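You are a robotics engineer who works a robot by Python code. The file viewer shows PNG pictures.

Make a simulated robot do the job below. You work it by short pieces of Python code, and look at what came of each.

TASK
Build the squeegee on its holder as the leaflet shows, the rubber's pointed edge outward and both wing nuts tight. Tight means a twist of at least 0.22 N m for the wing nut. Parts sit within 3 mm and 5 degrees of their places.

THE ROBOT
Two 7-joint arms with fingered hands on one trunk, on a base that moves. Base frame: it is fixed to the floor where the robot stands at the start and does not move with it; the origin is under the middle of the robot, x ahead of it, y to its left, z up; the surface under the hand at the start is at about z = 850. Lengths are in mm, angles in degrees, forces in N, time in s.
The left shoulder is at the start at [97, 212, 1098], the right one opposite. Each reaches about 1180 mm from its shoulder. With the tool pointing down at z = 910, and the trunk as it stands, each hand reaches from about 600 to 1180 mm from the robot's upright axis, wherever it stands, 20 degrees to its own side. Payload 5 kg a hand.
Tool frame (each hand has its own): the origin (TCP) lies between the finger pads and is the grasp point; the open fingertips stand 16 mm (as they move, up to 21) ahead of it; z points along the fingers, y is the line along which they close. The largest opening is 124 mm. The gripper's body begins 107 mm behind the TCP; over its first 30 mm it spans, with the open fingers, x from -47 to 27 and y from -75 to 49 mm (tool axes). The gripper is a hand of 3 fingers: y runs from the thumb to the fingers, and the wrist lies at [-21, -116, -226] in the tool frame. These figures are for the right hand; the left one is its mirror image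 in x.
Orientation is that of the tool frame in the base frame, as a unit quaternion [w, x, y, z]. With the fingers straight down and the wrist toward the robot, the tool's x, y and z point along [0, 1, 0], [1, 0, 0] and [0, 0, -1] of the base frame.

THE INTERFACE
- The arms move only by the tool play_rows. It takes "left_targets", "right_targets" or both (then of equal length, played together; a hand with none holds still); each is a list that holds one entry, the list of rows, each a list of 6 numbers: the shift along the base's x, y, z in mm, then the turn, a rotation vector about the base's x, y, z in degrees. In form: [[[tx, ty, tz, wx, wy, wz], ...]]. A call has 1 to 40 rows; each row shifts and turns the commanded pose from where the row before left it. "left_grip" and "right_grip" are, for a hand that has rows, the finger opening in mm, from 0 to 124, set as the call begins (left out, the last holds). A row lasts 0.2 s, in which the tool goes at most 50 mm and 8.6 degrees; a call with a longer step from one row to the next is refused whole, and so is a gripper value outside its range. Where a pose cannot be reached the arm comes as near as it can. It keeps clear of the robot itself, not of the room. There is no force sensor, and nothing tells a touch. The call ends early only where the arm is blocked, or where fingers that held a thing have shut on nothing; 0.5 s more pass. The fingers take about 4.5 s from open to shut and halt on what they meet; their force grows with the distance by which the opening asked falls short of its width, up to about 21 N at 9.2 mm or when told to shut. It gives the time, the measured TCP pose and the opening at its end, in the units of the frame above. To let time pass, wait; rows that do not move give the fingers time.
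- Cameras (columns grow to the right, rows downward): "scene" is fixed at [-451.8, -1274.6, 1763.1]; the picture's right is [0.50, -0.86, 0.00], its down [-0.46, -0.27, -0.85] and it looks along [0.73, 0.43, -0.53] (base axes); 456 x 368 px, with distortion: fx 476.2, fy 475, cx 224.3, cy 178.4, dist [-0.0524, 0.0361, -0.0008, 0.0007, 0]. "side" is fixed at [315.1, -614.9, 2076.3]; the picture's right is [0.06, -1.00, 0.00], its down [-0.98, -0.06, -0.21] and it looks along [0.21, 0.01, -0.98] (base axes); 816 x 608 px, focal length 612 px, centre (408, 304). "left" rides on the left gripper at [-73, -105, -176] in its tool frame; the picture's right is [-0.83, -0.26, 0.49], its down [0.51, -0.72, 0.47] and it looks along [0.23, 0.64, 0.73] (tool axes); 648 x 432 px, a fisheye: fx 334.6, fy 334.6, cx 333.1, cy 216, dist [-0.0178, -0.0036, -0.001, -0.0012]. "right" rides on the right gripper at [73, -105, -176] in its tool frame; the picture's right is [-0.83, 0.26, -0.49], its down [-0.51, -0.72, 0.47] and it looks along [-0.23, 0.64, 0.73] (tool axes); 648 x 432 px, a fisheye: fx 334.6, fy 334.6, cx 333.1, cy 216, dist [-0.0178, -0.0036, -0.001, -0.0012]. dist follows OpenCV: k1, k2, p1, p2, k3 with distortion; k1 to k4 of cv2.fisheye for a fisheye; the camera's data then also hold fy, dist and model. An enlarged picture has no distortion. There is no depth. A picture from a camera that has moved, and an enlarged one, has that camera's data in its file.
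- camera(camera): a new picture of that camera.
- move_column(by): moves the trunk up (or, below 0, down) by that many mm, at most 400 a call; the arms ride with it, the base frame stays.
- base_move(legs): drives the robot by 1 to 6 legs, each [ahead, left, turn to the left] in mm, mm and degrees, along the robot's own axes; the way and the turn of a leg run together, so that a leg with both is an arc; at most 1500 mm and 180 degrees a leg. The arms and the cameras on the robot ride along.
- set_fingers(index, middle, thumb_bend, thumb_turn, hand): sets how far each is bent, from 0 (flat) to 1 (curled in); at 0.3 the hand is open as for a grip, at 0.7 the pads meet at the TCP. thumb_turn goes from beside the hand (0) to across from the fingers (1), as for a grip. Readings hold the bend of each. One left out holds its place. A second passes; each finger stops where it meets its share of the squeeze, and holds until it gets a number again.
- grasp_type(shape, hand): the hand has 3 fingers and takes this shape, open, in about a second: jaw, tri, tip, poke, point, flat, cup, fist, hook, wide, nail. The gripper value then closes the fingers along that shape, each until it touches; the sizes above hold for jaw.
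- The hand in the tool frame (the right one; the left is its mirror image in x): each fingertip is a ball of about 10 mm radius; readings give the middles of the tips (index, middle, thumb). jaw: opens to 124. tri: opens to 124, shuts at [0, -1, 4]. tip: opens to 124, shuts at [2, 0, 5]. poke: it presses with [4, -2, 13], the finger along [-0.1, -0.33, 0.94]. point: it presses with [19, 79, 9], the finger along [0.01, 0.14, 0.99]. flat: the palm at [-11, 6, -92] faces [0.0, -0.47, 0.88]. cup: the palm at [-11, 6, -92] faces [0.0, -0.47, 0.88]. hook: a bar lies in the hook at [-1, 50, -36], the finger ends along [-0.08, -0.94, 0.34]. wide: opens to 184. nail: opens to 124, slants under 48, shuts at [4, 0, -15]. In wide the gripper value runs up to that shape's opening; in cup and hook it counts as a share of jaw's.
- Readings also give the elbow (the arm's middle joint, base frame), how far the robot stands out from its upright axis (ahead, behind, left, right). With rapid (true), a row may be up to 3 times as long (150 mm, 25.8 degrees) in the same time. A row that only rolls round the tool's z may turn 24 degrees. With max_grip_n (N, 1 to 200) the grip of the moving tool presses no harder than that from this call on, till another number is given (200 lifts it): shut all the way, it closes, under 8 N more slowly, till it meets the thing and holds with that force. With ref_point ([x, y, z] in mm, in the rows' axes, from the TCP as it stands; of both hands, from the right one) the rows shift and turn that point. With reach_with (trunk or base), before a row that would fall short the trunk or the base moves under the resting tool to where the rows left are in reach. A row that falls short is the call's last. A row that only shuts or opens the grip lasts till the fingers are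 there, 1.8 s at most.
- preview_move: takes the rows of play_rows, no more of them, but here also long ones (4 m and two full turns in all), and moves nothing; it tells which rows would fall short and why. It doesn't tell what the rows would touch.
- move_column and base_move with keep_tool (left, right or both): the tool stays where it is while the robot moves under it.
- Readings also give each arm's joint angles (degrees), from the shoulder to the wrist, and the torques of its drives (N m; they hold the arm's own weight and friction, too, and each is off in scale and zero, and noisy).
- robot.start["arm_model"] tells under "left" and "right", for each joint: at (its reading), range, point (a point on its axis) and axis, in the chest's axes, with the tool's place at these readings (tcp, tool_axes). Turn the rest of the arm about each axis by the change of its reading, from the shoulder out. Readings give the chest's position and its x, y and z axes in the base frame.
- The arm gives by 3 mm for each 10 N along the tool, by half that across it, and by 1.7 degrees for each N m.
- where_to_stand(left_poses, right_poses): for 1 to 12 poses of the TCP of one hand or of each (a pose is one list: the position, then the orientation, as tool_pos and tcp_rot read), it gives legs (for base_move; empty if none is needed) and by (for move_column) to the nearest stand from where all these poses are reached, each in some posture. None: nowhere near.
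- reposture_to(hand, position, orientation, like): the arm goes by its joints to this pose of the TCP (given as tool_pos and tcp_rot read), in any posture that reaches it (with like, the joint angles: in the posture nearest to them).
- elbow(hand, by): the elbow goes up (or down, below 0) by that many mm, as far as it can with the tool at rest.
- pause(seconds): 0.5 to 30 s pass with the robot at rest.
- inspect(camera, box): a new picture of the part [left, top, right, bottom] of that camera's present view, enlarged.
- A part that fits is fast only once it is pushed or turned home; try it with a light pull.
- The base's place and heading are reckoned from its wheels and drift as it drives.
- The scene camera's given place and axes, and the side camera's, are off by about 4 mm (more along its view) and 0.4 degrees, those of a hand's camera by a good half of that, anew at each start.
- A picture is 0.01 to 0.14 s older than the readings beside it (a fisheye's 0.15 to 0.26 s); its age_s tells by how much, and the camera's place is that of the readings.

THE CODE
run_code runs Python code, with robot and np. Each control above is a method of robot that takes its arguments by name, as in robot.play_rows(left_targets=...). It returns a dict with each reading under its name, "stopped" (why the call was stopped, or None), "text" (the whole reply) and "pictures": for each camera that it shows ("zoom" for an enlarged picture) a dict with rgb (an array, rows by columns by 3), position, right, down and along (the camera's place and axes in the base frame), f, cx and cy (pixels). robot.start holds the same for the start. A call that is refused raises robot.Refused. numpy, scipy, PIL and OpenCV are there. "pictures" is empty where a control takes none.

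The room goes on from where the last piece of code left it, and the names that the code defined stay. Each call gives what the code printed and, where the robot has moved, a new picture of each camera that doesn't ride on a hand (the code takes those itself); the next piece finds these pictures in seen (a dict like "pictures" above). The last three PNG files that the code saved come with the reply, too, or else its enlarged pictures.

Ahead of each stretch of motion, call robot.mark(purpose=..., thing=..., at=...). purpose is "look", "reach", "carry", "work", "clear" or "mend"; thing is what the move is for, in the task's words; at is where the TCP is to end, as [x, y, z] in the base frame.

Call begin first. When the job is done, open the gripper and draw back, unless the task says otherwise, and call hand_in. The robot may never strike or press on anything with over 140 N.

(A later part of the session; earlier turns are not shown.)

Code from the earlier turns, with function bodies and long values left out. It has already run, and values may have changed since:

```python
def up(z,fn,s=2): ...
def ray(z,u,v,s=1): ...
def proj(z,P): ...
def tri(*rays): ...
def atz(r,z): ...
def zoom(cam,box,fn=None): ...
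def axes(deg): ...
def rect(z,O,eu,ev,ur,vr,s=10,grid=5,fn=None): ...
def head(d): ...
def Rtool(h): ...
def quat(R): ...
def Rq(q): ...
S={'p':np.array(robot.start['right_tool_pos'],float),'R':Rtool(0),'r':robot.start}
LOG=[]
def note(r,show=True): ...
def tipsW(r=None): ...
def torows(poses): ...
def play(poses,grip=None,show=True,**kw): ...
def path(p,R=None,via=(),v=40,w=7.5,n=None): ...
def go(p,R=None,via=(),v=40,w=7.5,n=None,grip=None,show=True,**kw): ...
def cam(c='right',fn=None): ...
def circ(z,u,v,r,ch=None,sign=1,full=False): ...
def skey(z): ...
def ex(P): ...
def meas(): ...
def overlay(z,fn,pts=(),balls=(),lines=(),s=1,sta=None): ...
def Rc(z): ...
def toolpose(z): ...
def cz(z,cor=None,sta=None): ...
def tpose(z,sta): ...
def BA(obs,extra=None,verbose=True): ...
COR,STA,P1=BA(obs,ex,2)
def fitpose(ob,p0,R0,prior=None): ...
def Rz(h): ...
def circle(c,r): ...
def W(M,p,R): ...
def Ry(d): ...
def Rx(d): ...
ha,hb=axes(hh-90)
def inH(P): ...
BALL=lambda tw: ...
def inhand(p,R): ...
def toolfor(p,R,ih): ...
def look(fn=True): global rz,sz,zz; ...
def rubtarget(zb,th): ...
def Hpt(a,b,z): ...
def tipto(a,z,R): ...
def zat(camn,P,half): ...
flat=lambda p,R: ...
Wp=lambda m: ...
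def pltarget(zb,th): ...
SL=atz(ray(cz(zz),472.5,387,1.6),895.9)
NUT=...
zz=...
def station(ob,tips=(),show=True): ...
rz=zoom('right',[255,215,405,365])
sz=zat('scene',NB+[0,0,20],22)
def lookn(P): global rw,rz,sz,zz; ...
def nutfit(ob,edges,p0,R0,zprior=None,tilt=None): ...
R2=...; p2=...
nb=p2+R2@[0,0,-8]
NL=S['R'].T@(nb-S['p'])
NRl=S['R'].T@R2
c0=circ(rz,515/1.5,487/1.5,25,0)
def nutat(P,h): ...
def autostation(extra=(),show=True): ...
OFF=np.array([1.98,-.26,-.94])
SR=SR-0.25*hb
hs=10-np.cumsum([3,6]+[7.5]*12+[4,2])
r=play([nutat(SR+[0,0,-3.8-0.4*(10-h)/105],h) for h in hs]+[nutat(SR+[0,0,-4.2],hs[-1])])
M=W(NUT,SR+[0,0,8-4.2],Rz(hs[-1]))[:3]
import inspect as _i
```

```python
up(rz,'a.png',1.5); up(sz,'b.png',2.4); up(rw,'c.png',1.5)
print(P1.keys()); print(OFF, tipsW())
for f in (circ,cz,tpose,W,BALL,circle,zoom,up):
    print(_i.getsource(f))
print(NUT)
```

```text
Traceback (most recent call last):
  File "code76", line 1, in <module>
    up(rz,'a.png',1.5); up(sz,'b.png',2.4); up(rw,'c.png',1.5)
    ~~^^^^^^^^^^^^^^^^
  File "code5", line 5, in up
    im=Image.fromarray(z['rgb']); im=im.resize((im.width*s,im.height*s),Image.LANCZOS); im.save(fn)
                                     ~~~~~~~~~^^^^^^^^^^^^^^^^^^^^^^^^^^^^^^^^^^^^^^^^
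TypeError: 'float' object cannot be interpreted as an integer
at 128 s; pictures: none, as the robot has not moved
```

```python
up(rz,'a.png',2); up(sz,'b.png',3); up(rw,'c.png',2)
print(P1); print(OFF, tipsW())
print(NUT)
```

```text
{'studL_top': array([ 466.11, -565.96,  895.85]), 'studR_top': array([ 437.29, -640.44,  895.94]), 'pinR_top': array([ 409.32, -646.7 ,  879.47]), 'pinL_top': array([ 449.43, -542.51,  879.43]), 'tabhole': array([ 486.18, -616.48,  876.88]), 'tabL': array([ 503.58, -608.82,  876.74]), 'tabR': array([ 493.72, -634.24,  876.6 ]), 'bodyBR': array([ 436.76, -677.39,  880.49]), 'bodyFR': array([ 390.86, -659.77,  872.68]), 'bodyBL': array([ 490.5 , -538.5 ,  880.52]), 'bodyFL': array([ 444.55, -520.6 ,  872.81]), 'rivFR': array([ 369.75, -677.5 ,  865.58]), 'rivBR': array([ 465.67, -714.4 ,  865.57]), 'rivFL': array([ 440.6 , -493.25,  865.65]), 'rivBL': array([ 536.5 , -530.15,  865.6 ]), 'jigFR': array([ 357.12, -683.51,  862.84]), 'jigBR': array([ 472.  , -728.04,  863.55]), 'gholeL': array([ 482.83, -870.99,  874.57]), 'gholeR': array([ 440.78, -974.37,  874.6 ]), 'gBL': array([ 499.53, -857.56,  874.59]), 'gBR': array([ 442.9 , -995.43,  874.51]), 'gtipL': array([ 465.2 , -843.64,  871.  ]), 'gtipR': array([ 409.17, -981.89,  870.3 ]), 'boardBL': array([ 524.04, -855.77,  856.53]), 'pholeL': array([ 692.46, -643.48,  858.8 ]), 'pholeR': array([ 661.28, -716.82,  858.88]), 'pBL': array([ 718.  , -616.7 ,  858.22]), 'pBR': array([ 659.34, -753.73,  858.25]), 'pFR': array([ 614.13, -734.46,  858.23]), 'pFL': array([ 672.41, -597.4 ,  858.17]), 'nutA': array([ 780.65, -262.13,  858.69]), 'nutB': array([ 826.17, -297.57,  858.65]), 'nA_w1': array([ 770.93, -253.36,  867.75]), 'nA_w2': array([ 791.11, -270.72,  868.18]), 'nB_w1': array([ 828.56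, -284.46,  868.2 ]), 'nB_w2': array([ 824.2 , -310.87,  868.55]), 'yholeL': array([ 404.1 , -841.32,  874.58]), 'yholeR': array([ 365.76, -946.18,  874.58]), 'rholeL': array([ 353.55, -820.26,  874.57])}
[ 1.98 -0.26 -0.94] [[ 441.93 -655.16  904.18]
 [ 425.54 -637.82  977.38]
 [ 440.11 -623.73  905.7 ]]
[array([[ 7.7 ,  0.  ,  0.  ],
       [ 7.52,  1.66,  0.  ],
       [ 6.99,  3.23,  0.  ],
       [ 6.13,  4.66,  0.  ],
       [ 4.98,  5.87,  0.  ],
       [ 3.61,  6.8 ,  0.  ],
       [ 2.06,  7.42,  0.  ],
       [ 0.42,  7.69,  0.  ],
       [-1.25,  7.6 ,  0.  ],
       [-2.85,  7.15,  0.  ],
       [-4.32,  6.37,  0.  ],
       [-5.59,  5.3 ,  0.  ],
       [-6.6 ,  3.97,  0.  ],
       [-7.3 ,  2.46,  0.  ],
       [-7.65,  0.83,  0.  ],
       [-7.65, -0.83,  0.  ],
       [-7.3 , -2.46,  0.  ],
       [-6.6 , -3.97,  0.  ],
       [-5.59, -5.3 ,  0.  ],
       [-4.32, -6.37,  0.  ],
       [-2.85, -7.15,  0.  ],
       [-1.25, -7.6 ,  0.  ],
       [ 0.42, -7.69,  0.  ],
       [ 2.06, -7.42,  0.  ],
       [ 3.61, -6.8 ,  0.  ],
       [ 4.98, -5.87,  0.  ],
       [ 6.13, -4.66,  0.  ],
       [ 6.99, -3.23,  0.  ],
       [ 7.52, -1.66,  0.  ],
       [ 7.7 , -0.  ,  0.  ]]), array([[ 3.2 ,  0.  ,  0.  ],
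       [ 3.13,  0.69,  0.  ],
       [ 2.9 ,  1.34,  0.  ],
       [ 2.55,  1.94,  0.  ],
       [ 2.07,  2.44,  0.  ],
       [ 1.5 ,  2.83,  0.  ],
       [ 0.86,  3.08,  0.  ],
       [ 0.17,  3.2 ,  0.  ],
       [-0.52,  3.16,  0.  ],
       [-1.18,  2.97,  0.  ],
       [-1.8 ,  2.65,  0.  ],
       [-2.32,  2.2 ,  0.  ],
       [-2.74,  1.65,  0.  ],
       [-3.03,  1.02,  0.  ],
       [-3.18,  0.35,  0.  ],
       [-3.18, -0.35,  0.  ],
       [-3.03, -1.02,  0.  ],
       [-2.74, -1.65,  0.  ],
       [-2.32, -2.2 ,  0.  ],
       [-1.8 , -2.65,  0.  ],
       [-1.18, -2.97,  0.  ],
       [-0.52, -3.16,  0.  ],
       [ 0.17, -3.2 ,  0.  ],
       [ 0.86, -3.08,  0.  ],
       [ 1.5 , -2.83,  0.  ],
       [ 2.07, -2.44,  0.  ],
       [ 2.55, -1.94,  0.  ],
       [ 2.9 , -1.34,  0.  ],
       [ 3.13, -0.69,  0.  ],
       [ 3.2 , -0.  ,  0.  ]]), array([[ 7.7 ,  0.  , -8.  ],
       [ 7.52,  1.66, -8.  ],
       [ 6.99,  3.23, -8.  ],
       [ 6.13,  4.66, -8.  ],
       [ 4.98,  5.87, -8.  ],
       [ 3.61,  6.8 , -8.  ],
       [ 2.06,  7.42, -8.  ],
       [ 0.42,  7.69, -8.  ],
       [-1.25,  7.6 , -8.  ],
       [-2.85,  7.15, -8.  ],
       [-4.32,  6.37, -8.  ],
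       [-5.59,  5.3 , -8.  ],
       [-6.6 ,  3.97, -8.  ],
       [-7.3 ,  2.46, -8.  ],
       [-7.65,  0.83, -8.  ],
       [-7.65, -0.83, -8.  ],
       [-7.3 , -2.46, -8.  ],
       [-6.6 , -3.97, -8.  ],
       [-5.59, -5.3 , -8.  ],
       [-4.32, -6.37, -8.  ],
       [-2.85, -7.15, -8.  ],
       [-1.25, -7.6 , -8.  ],
       [ 0.42, -7.69, -8.  ],
       [ 2.06, -7.42, -8.  ],
       [ 3.61, -6.8 , -8.  ],
       [ 4.98, -5.87, -8.  ],
       [ 6.13, -4.66, -8.  ],
       [ 6.99, -3.23, -8.  ],
       [ 7.52, -1.66, -8.  ],
       [ 7.7 , -0.  , -8.  ]]), array([[ 4.7 ,  1.45,  0.  ],
       [10.2 ,  1.45,  9.6 ],
       [16.8 ,  1.45,  9.6 ],
       [16.8 ,  1.45,  1.  ],
       [ 7.6 ,  1.45, -6.5 ]]), array([[ 4.7 , -1.45,  0.  ],
       [10.2 , -1.45,  9.6 ],
       [16.8 , -1.45,  9.6 ],
       [16.8 , -1.45,  1.  ],
       [ 7.6 , -1.45, -6.5 ]]), array([[ -4.7 ,   1.45,   0.  ],
       [-10.2 ,   1.45,   9.6 ],
       [-16.8 ,   1.45,   9.6 ],
       [-16.8 ,   1.45,   1.  ],
       [ -7.6 ,   1.45,  -6.5 ]]), array([[ -4.7 ,  -1.45,   0.  ],
       [-10.2 ,  -1.45,   9.6 ],
       [-16.8 ,  -1.45,   9.6 ],
       [-16.8 ,  -1.45,   1.  ],
       [ -7.6 ,  -1.45,  -6.5 ]])]
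at 128 s; pictures: a.png, b.png, c.png
```

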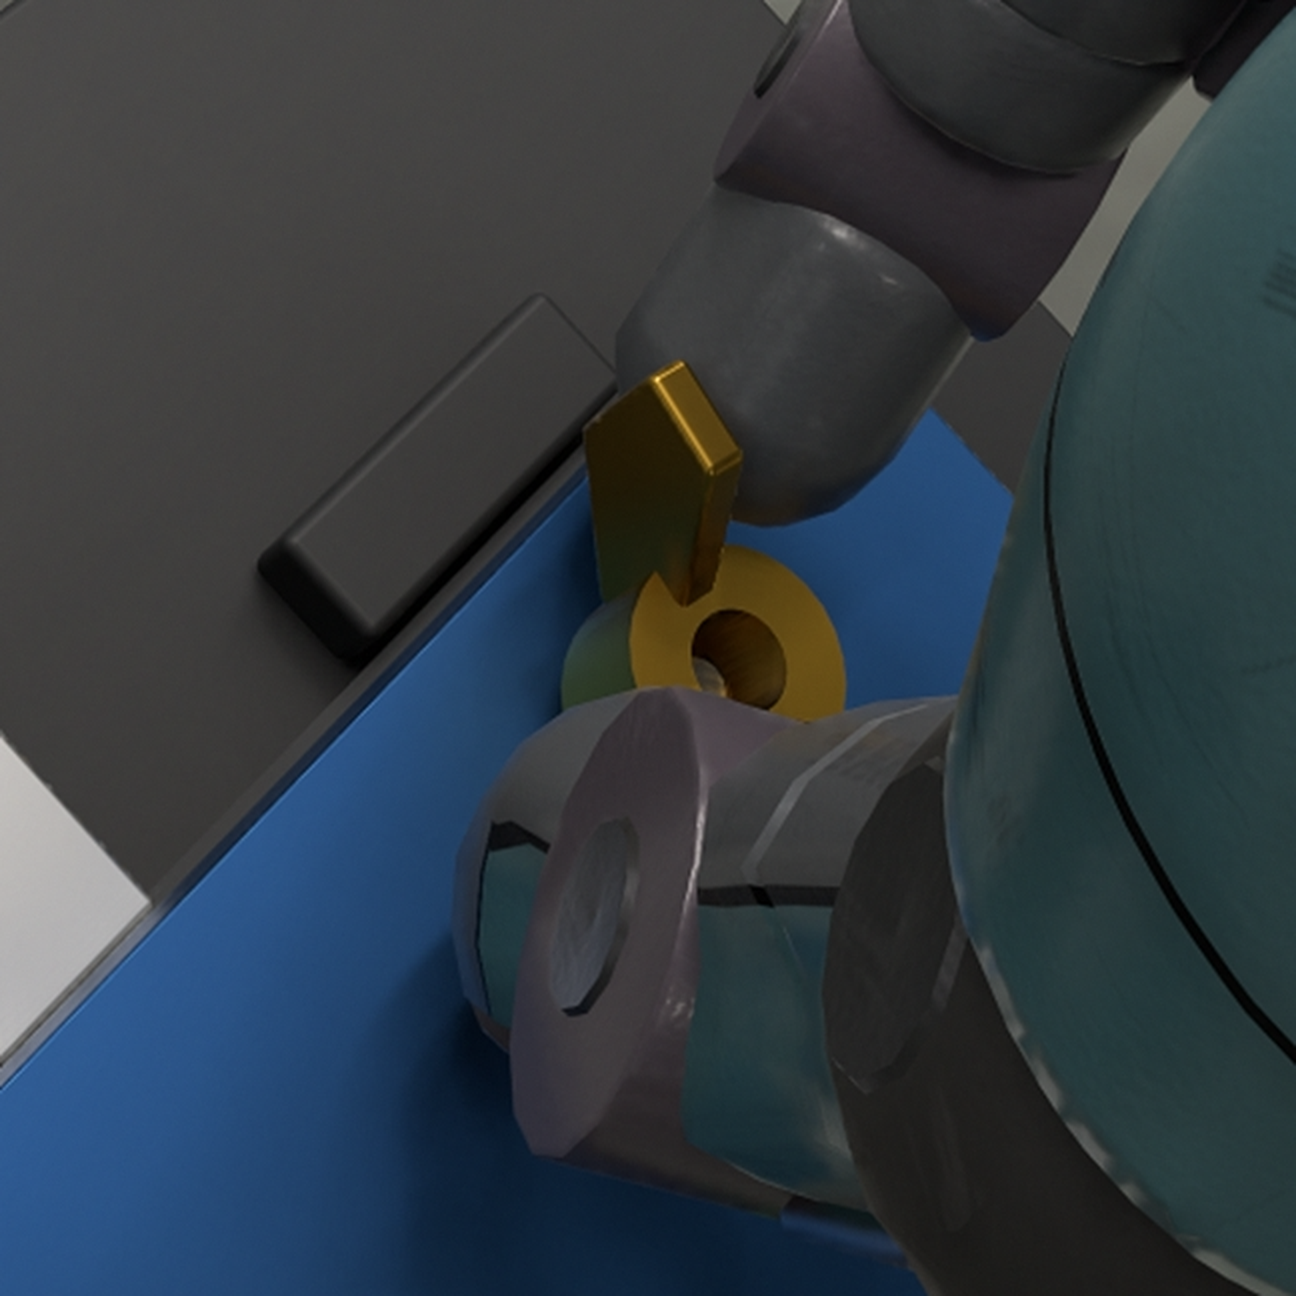

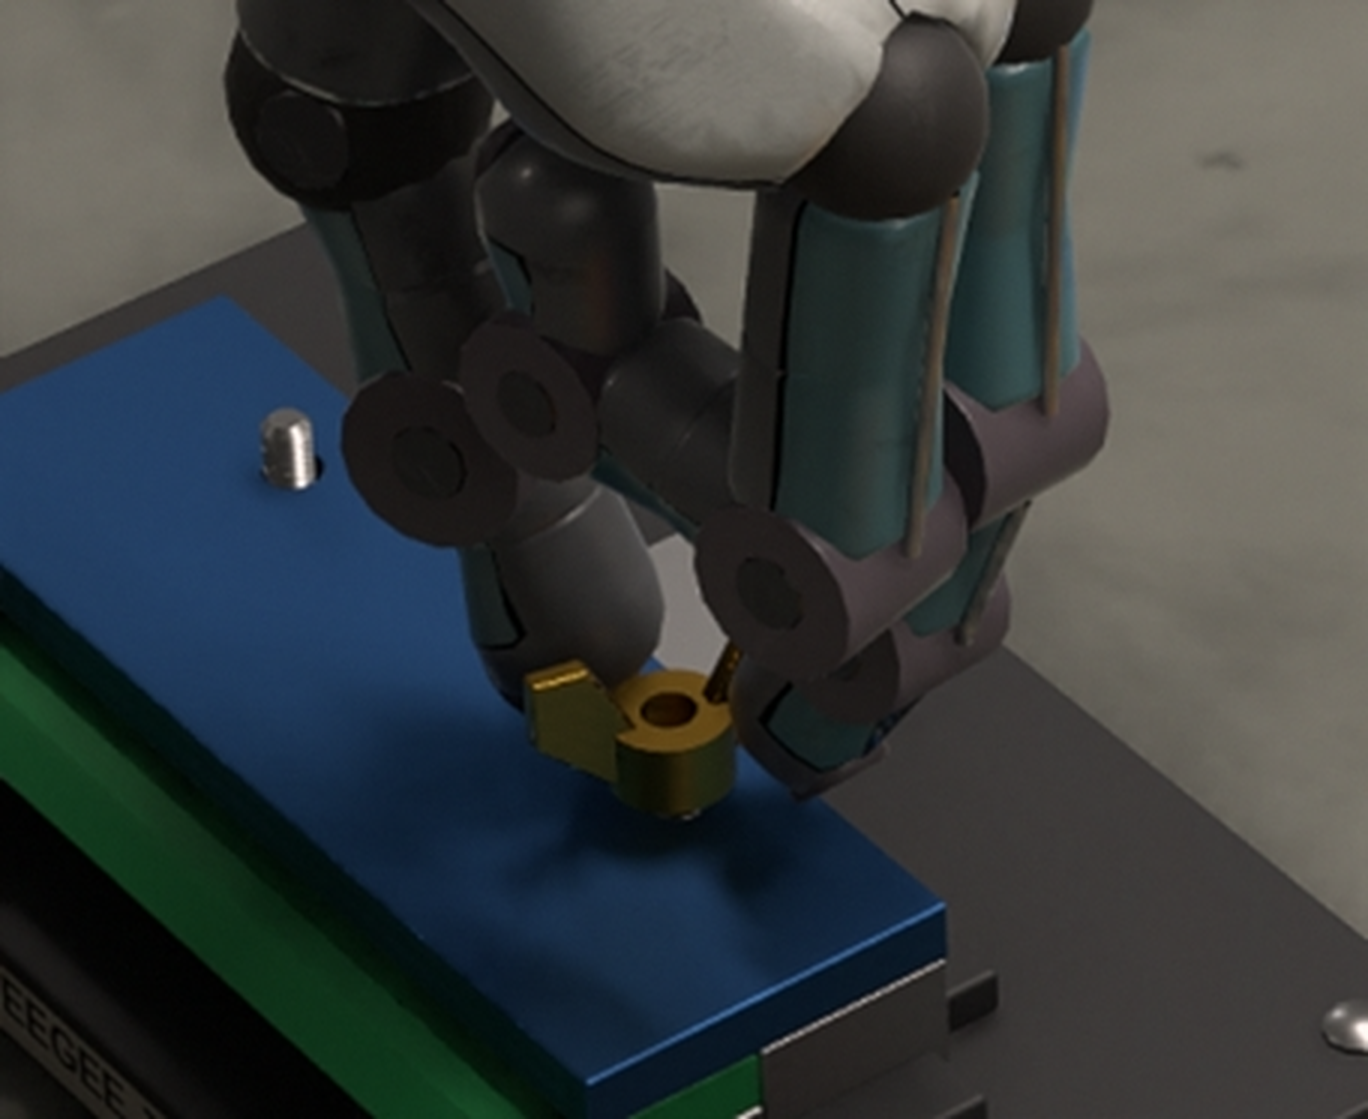

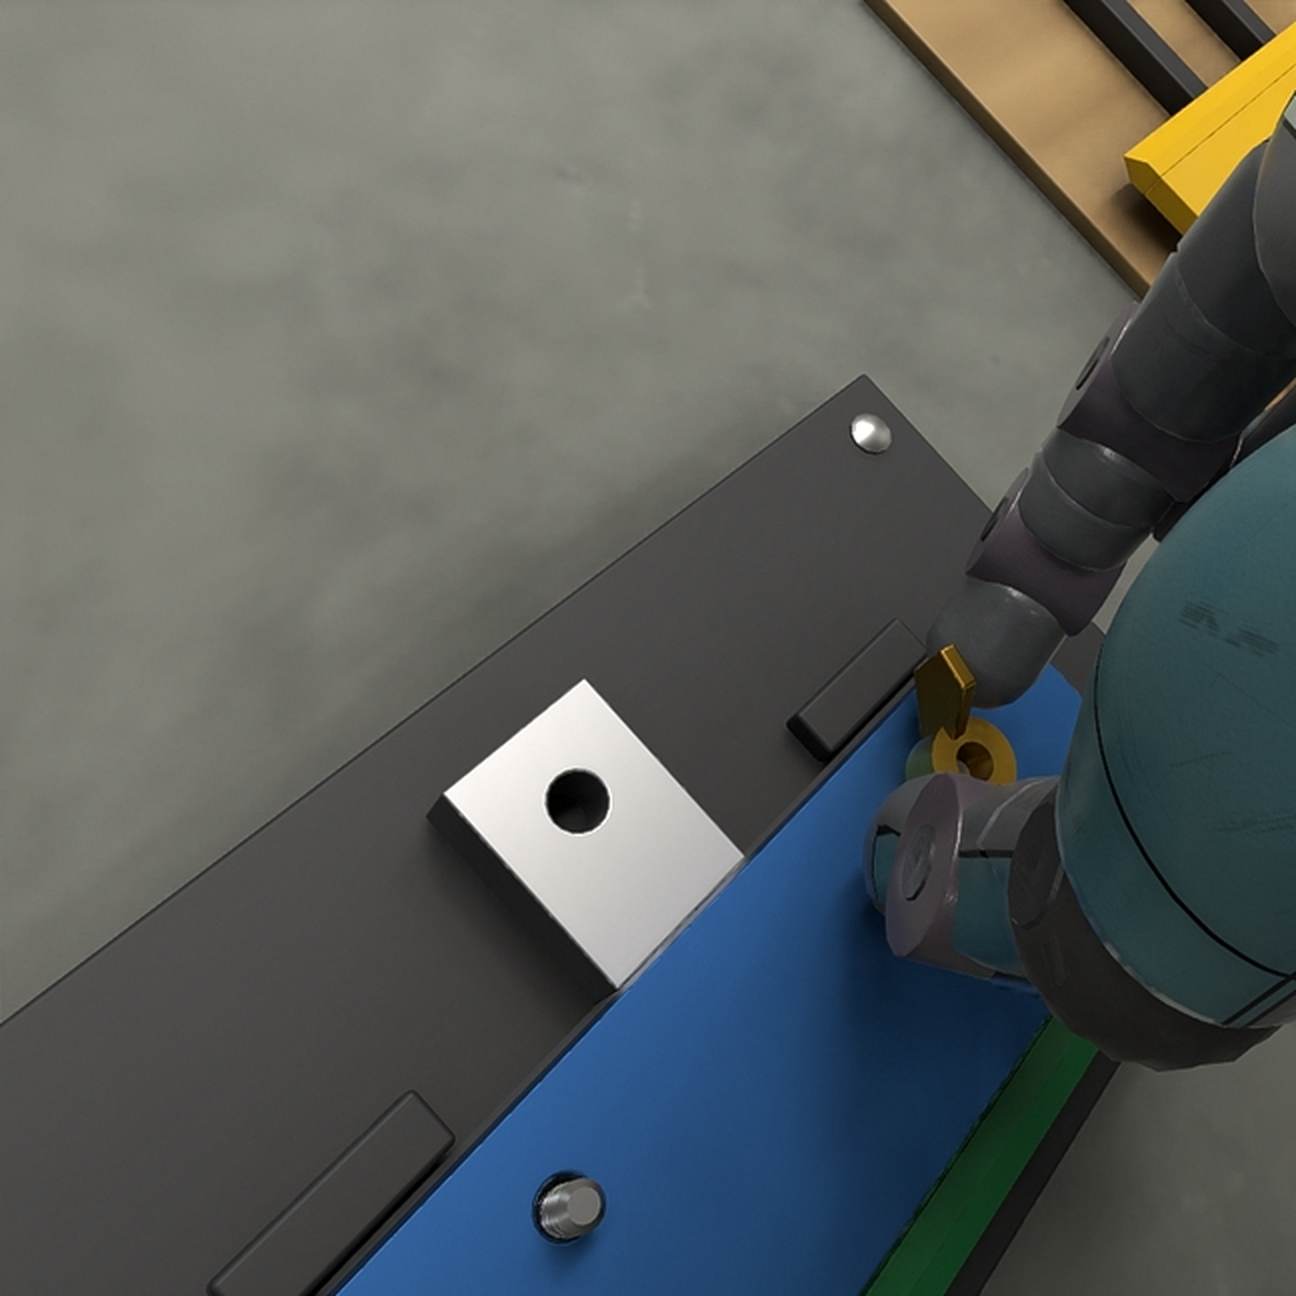

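```python
th_=circ(rw,578/2,801/2,16,None,1); print(th_)
t,R=station([('tabhole',rw,th_[0],th_[1],1),('rivBR',rw,871,433,2),(SL,rw,583,1201,2)])
print(t,head(R[:,1]))
ob=[((0,0,0),rz,739,659,2),((0,0,0),sz,669,710,3),((16.8,0,9.6),rz,665,367,2),((10.2,0,9.6),rz,726,465,2),((4.7,0,0),rz,701,596,2),((-16.8,0,9.6),sz,529,684,3),((-10.2,0,9.6),sz,583,668,3)]
pn,Rn=nutfit(ob,[(0,7.7,rz,846,690,2),(0,7.7,rz,740,545,2),(0,7.7,rz,631,640,2),(-8,7.7,rz,561,690,2),(0,7.7,sz,670,752,3),(-8,7.7,sz,675,814,3)],np.array([436.7,-640.7,901.5]),Rz(-40))
overlay(rz,'a.png',lines=W(NUT,pn,Rn),balls=BALL(t+np.array(S['r']['right_fingertips'])@R.T),s=2,sta=STA)
overlay(sz,'b.png',pts=[SL,SR],lines=W(NUT,pn,Rn),balls=BALL(t+np.array(S['r']['right_fingertips'])@R.T),s=3,sta=STA)
print((t+np.array(S['r']['right_fingertips'])@R.T-pn)@Rn)
for p,R_,r in LOG[-8:]:
    print(r['time'],p,head(R_[:,1]),r['right_finger_gap'],r['right_fingertips'],r['right_joint torques'])
```

```text
(288.8134460449219, 400.68316650390625)
station [ 2.74  0.68  1.74  0.11 -0.15  0.63] res [ 0.19 -0.14 -1.5  -0.76  1.23  0.82] 
 true-cmd [1.7  1.55 2.83] [ 0.26 -0.22  0.45]
[ 440.6  -639.55  910.63] -90.23660945981413
res [-0.01  0.16 -0.09  0.1   0.04  0.06  0.01 -0.21 -0.27 -0.02 -0.07  0.05 -0.05  0.1  -0.03 -0.09 -0.2   0.31 -0.3   0.42]
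nut [ 436.69 -639.74  901.39] head -34.5 tilt [-0.49 -2.06]
[[ 13.58  -7.2    6.  ]
 [-10.8   -0.31  78.7 ]
 [ -5.94  17.54   6.54]]
111.7 [ 439.41 -596.49  924.61] -20.584493240700837 111.3 [[-0.2, 69.9, 2.5], [-12.5, -4.3, -51.7], [-0.2, -71.4, 1.1]] [0.23, 22.24, 17.85, 2.99, -0.37, 1.2, 0.28]
116.1 [ 825.77 -297.04  888.95] 80.6175558171659 44.6 [[0.5, 32.6, 5.2], [-12.8, -3.6, -56.2], [0.1, -33.1, 2.7]] [40.02, 4.06, 17.17, -3.52, 1.16, 0.28, 0.39]
117.2 [ 825.89 -295.61  870.76] 80.61755581716592 40.3 [[1.2, 29.5, 4.8], [-12.6, -4.3, -57.2], [-0.4, -31.1, 3.0]] [40.98, 5.36, 17.69, -4.26, 0.86, 0.21, 0.28]
118.8 [ 825.89 -295.61  870.76] 80.61755581716592 31.0 [[2.0, 23.3, 5.3], [-13.8, -3.6, -65.9], [-1.1, -27.2, 2.9]] [39.28, 4.88, 19.69, -3.33, 1.11, 0.13, 0.23]
122.9 [ 438.69 -639.19  920.51] 10.000000000000009 30.9 [[2.0, 23.3, 5.3], [-13.4, -2.7, -69.6], [-1.1, -27.2, 2.9]] [0.45, 23.77, 18.92, 3.75, 0.51, 1.16, 0.4]
124.2 [ 435.6  -639.63  912.56] 10.0 30.9 [[2.0, 23.3, 5.3], [-13.4, -2.7, -69.6], [1.4, -27.2, 3.4]] [0.12, 22.56, 20.11, 4.38, 0.2, 1.14, 0.34]
124.7 [ 435.51 -639.86  910.96] 10.0 30.6 [[2.0, 23.3, 5.3], [-13.4, -2.7, -69.6], [1.4, -27.2, 3.4]] [-0.41, 21.83, 18.65, 3.11, 0.18, 0.84, 0.2]
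128.0 [ 437.81 -639.7   910.56] -95.0 20.0 [[3.2, 14.0, 3.7], [-13.4, -2.7, -69.6], [1.0, -17.4, 2.0]] [8.28, 24.6, 18.5, 3.2, -0.89, 0.19, 0.27]
at 128 s; pictures: a.png, b.png
```

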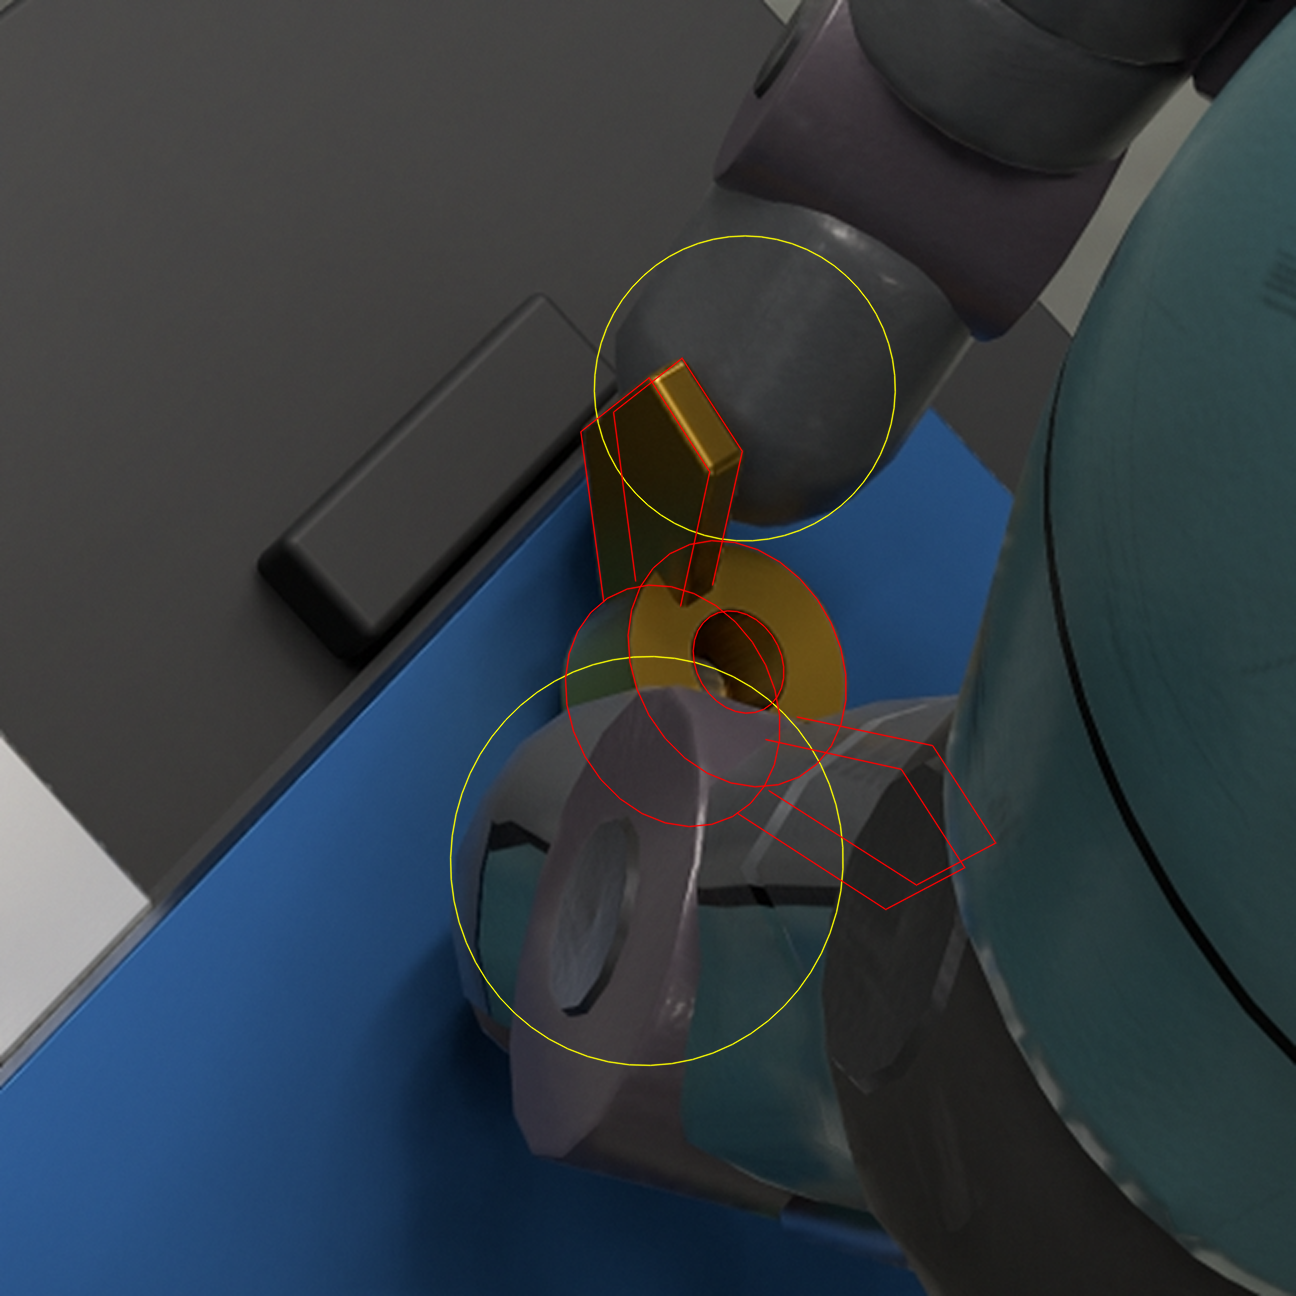

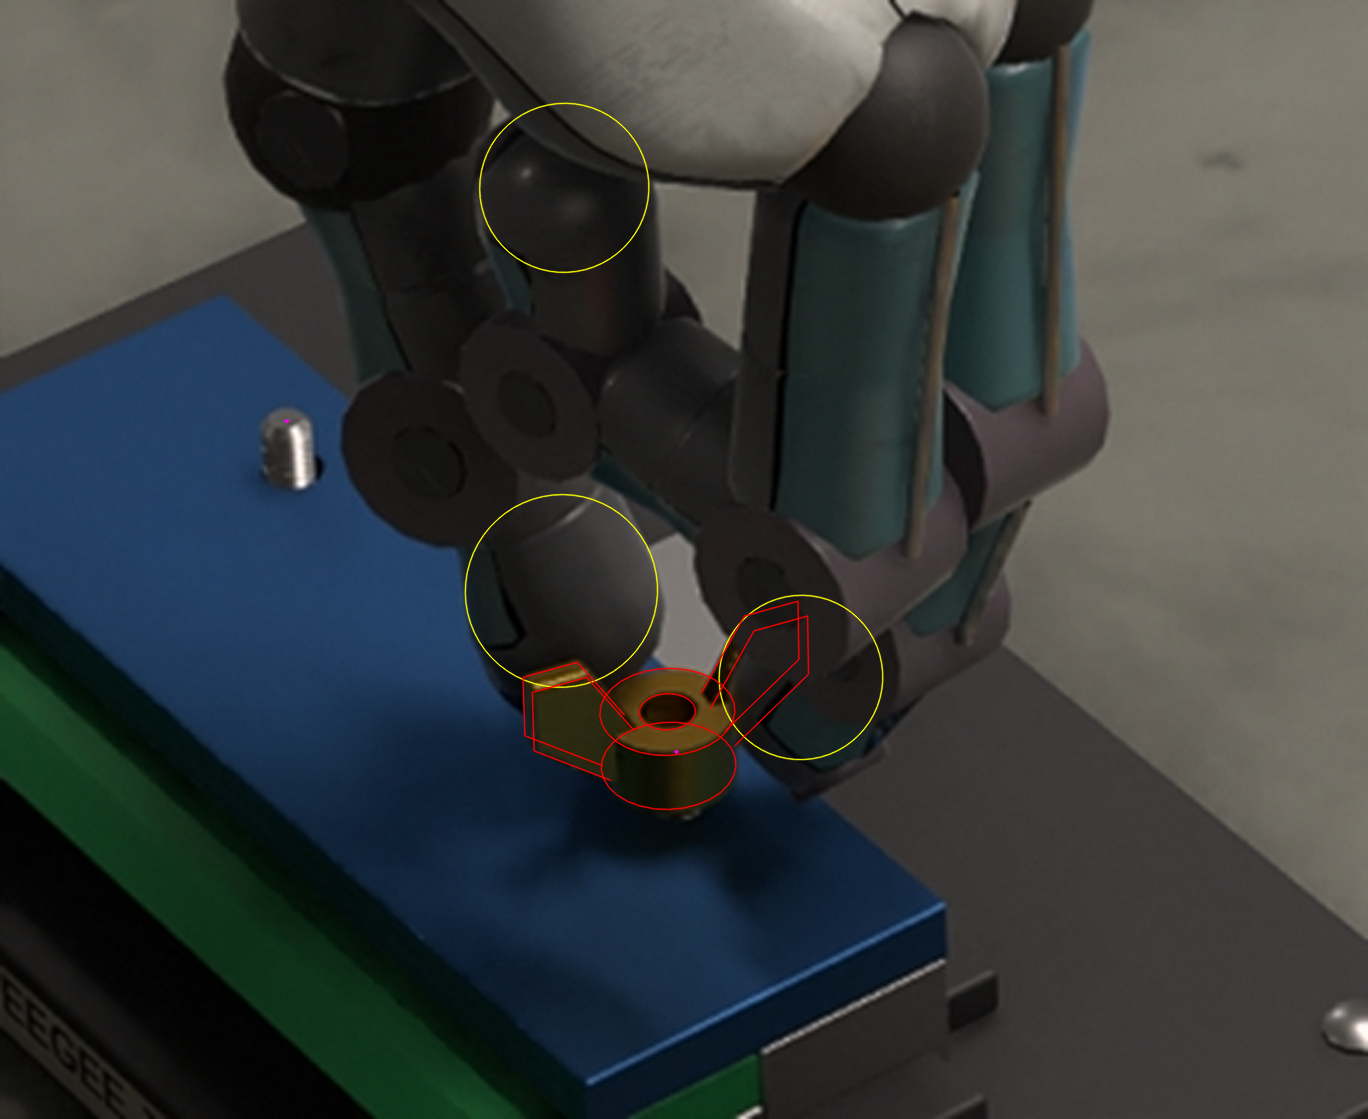

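```python
r=robot.camera(camera='right'); print(r['text'])
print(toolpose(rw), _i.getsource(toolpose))
look()
up(sz,'a.png',3); up(zz,'b.png',2)
```

```text
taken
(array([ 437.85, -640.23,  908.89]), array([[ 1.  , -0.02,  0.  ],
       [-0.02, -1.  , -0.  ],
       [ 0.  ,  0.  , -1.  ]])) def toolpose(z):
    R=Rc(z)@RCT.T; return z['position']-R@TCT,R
at 128 s; pictures: a.png, b.png
```

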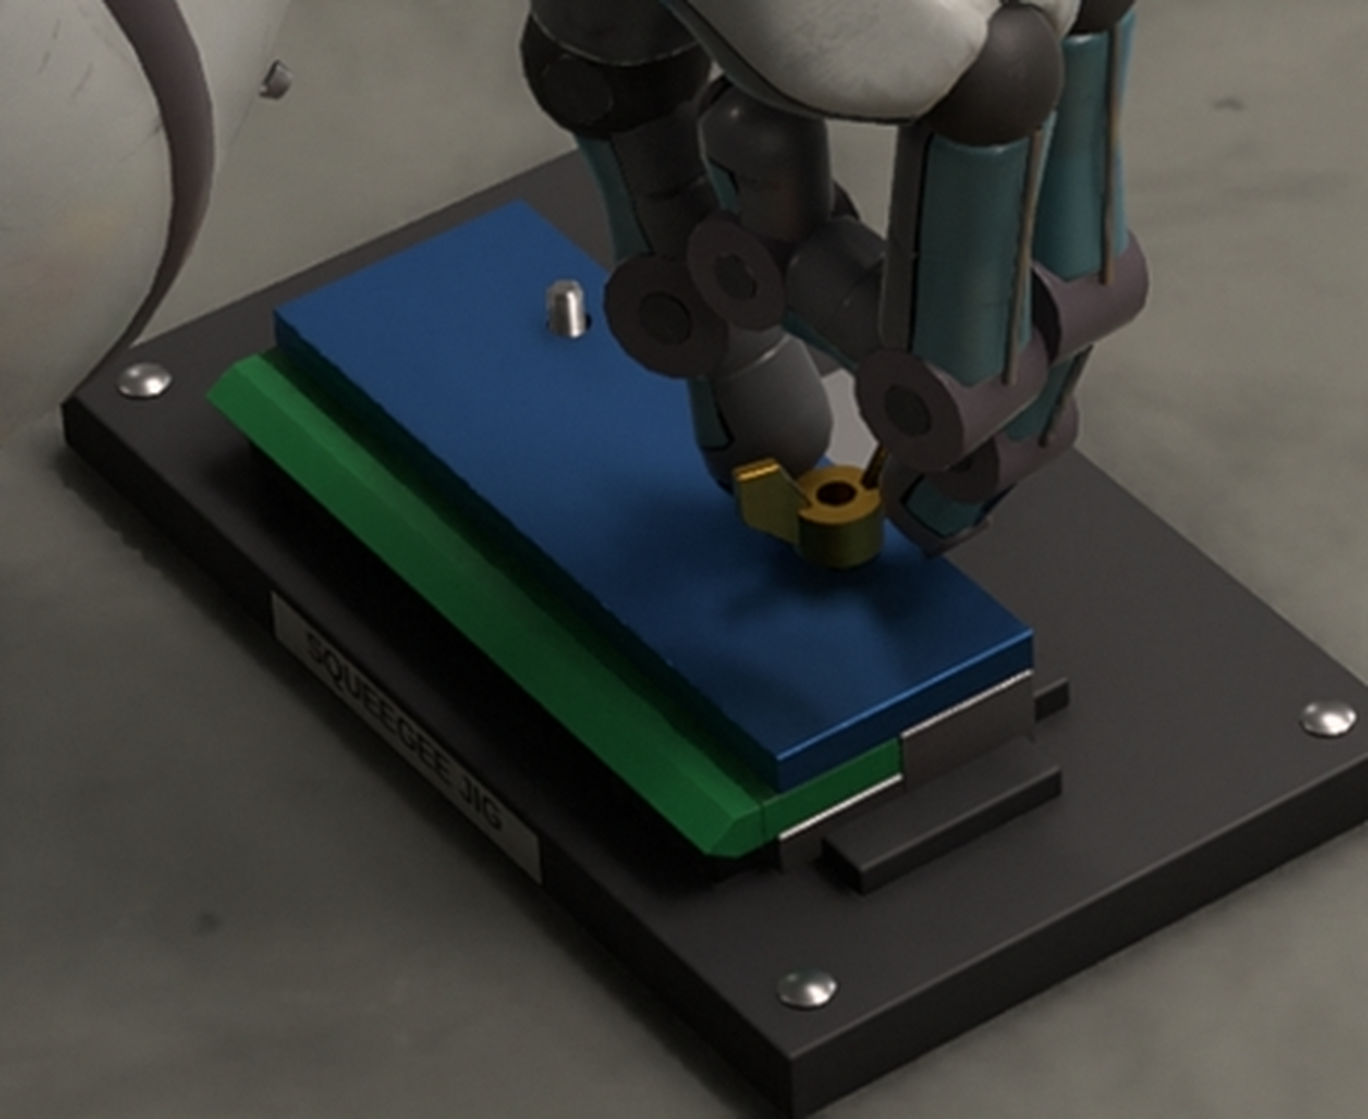

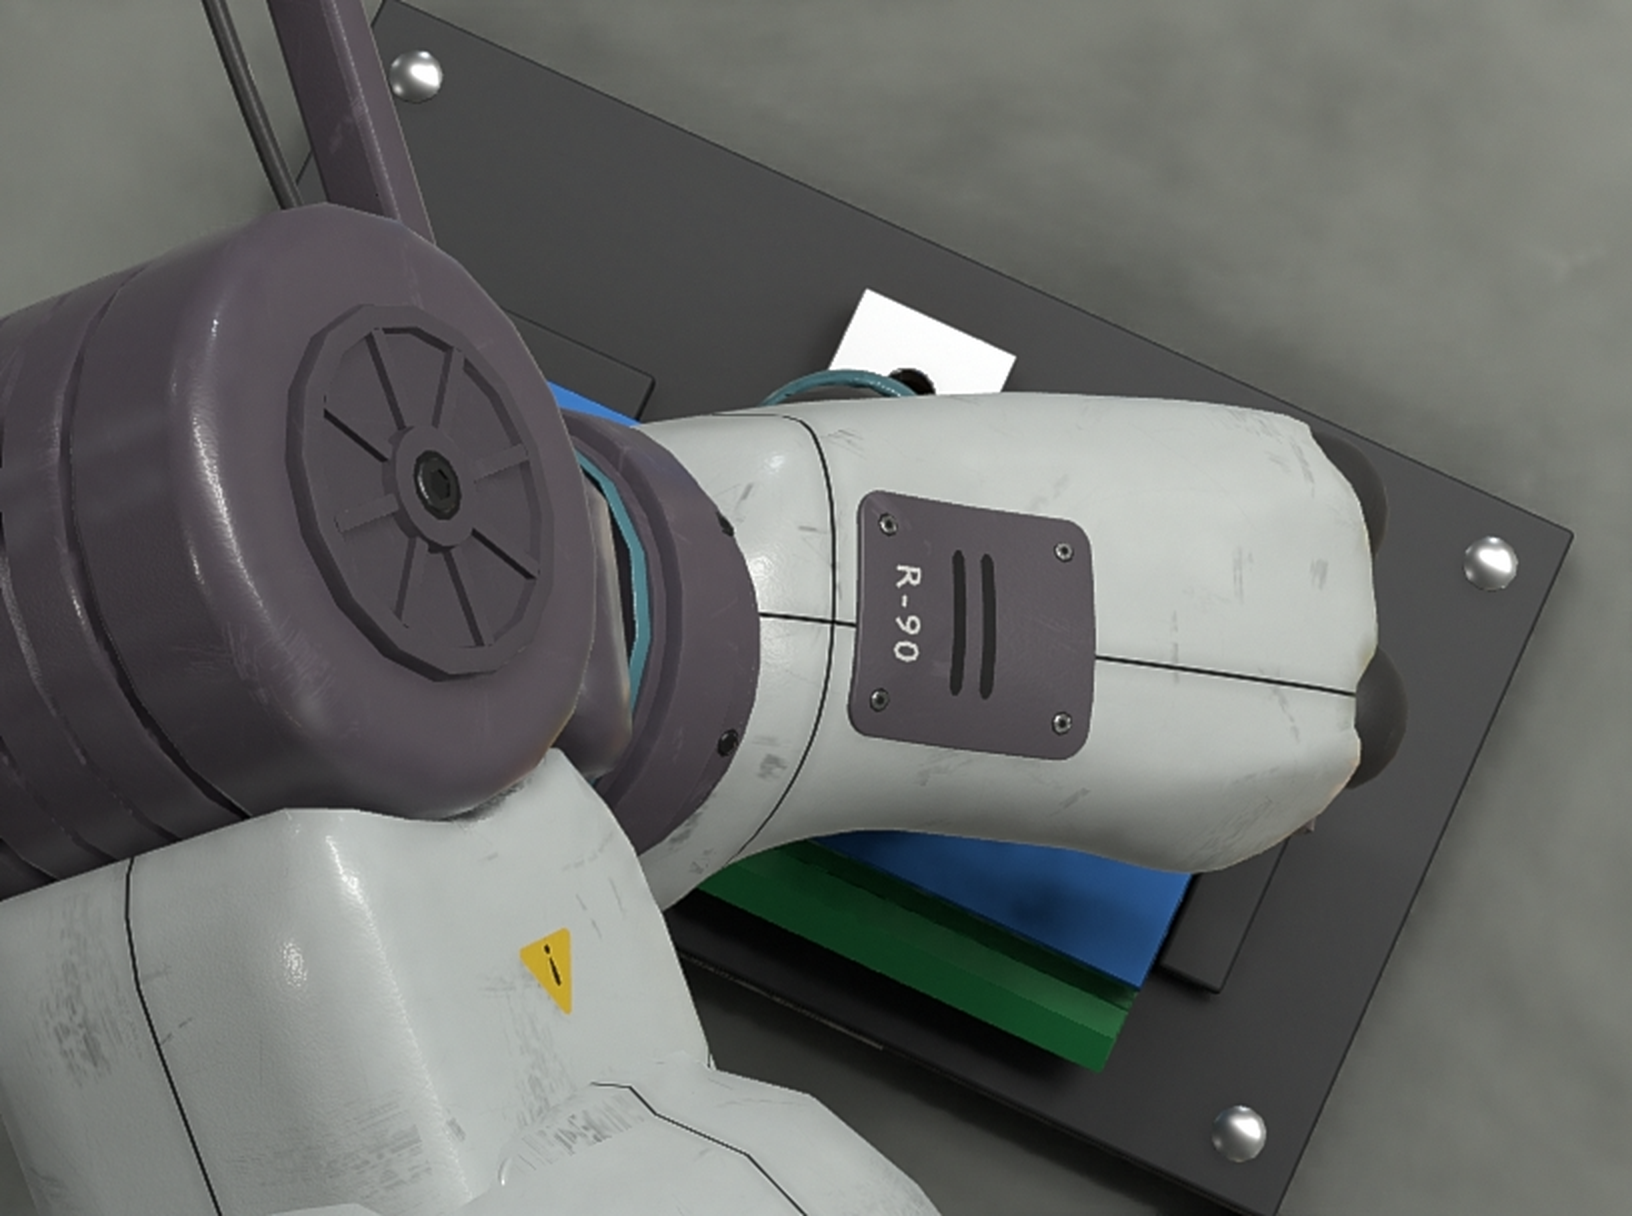

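```python
AX=np.array([436.7,-640.5,0.])
h0=15
pt=np.array([AX[0],AX[1],901.4+7+5.0])-Rtool(h0)@np.array([0.3,-0.3,0])-OFF
robot.mark(purpose='reach',thing='wing nut on the right stud',at=[float(x) for x in pt])
poses=[(S['p'].copy(),S['R'].copy())]+path(pt,Rtool(h0),w=8.4)
poses.append(poses[-1])
r=play(poses,grip=45,max_grip_n=200)
lookn(SR+np.array([0,0,8]))
up(rz,'a.png',2); up(sz,'b.png',3); up(rw,'c.png',2)
```

```text
t 132.4 stop None pos [ 434.3 -639.7  915.5] d [-0.79  0.75  1.16] head 15.21 dR [ 0.02 -0.16  0.21] gap 45.4
  tips [[0.9, 32.1, 5.0], [-13.2, -4.1, -55.7], [-0.5, -34.6, 3.8]] bend [0.55, 0.93, 0.55, 1.0]
  q [-22.8, 56.5, 63.3, 116.8, 86.8, -68.5, -19.8] tau [-0.15, 21.3, 19.4, 3.18, 0.46, 0.96, 0.35] chest [61.6, 0.8, 1212.4] elbow [-100.7, -627.1, 1046.3]
at 132 s; pictures: scene, side, a.png, b.png, c.png
```

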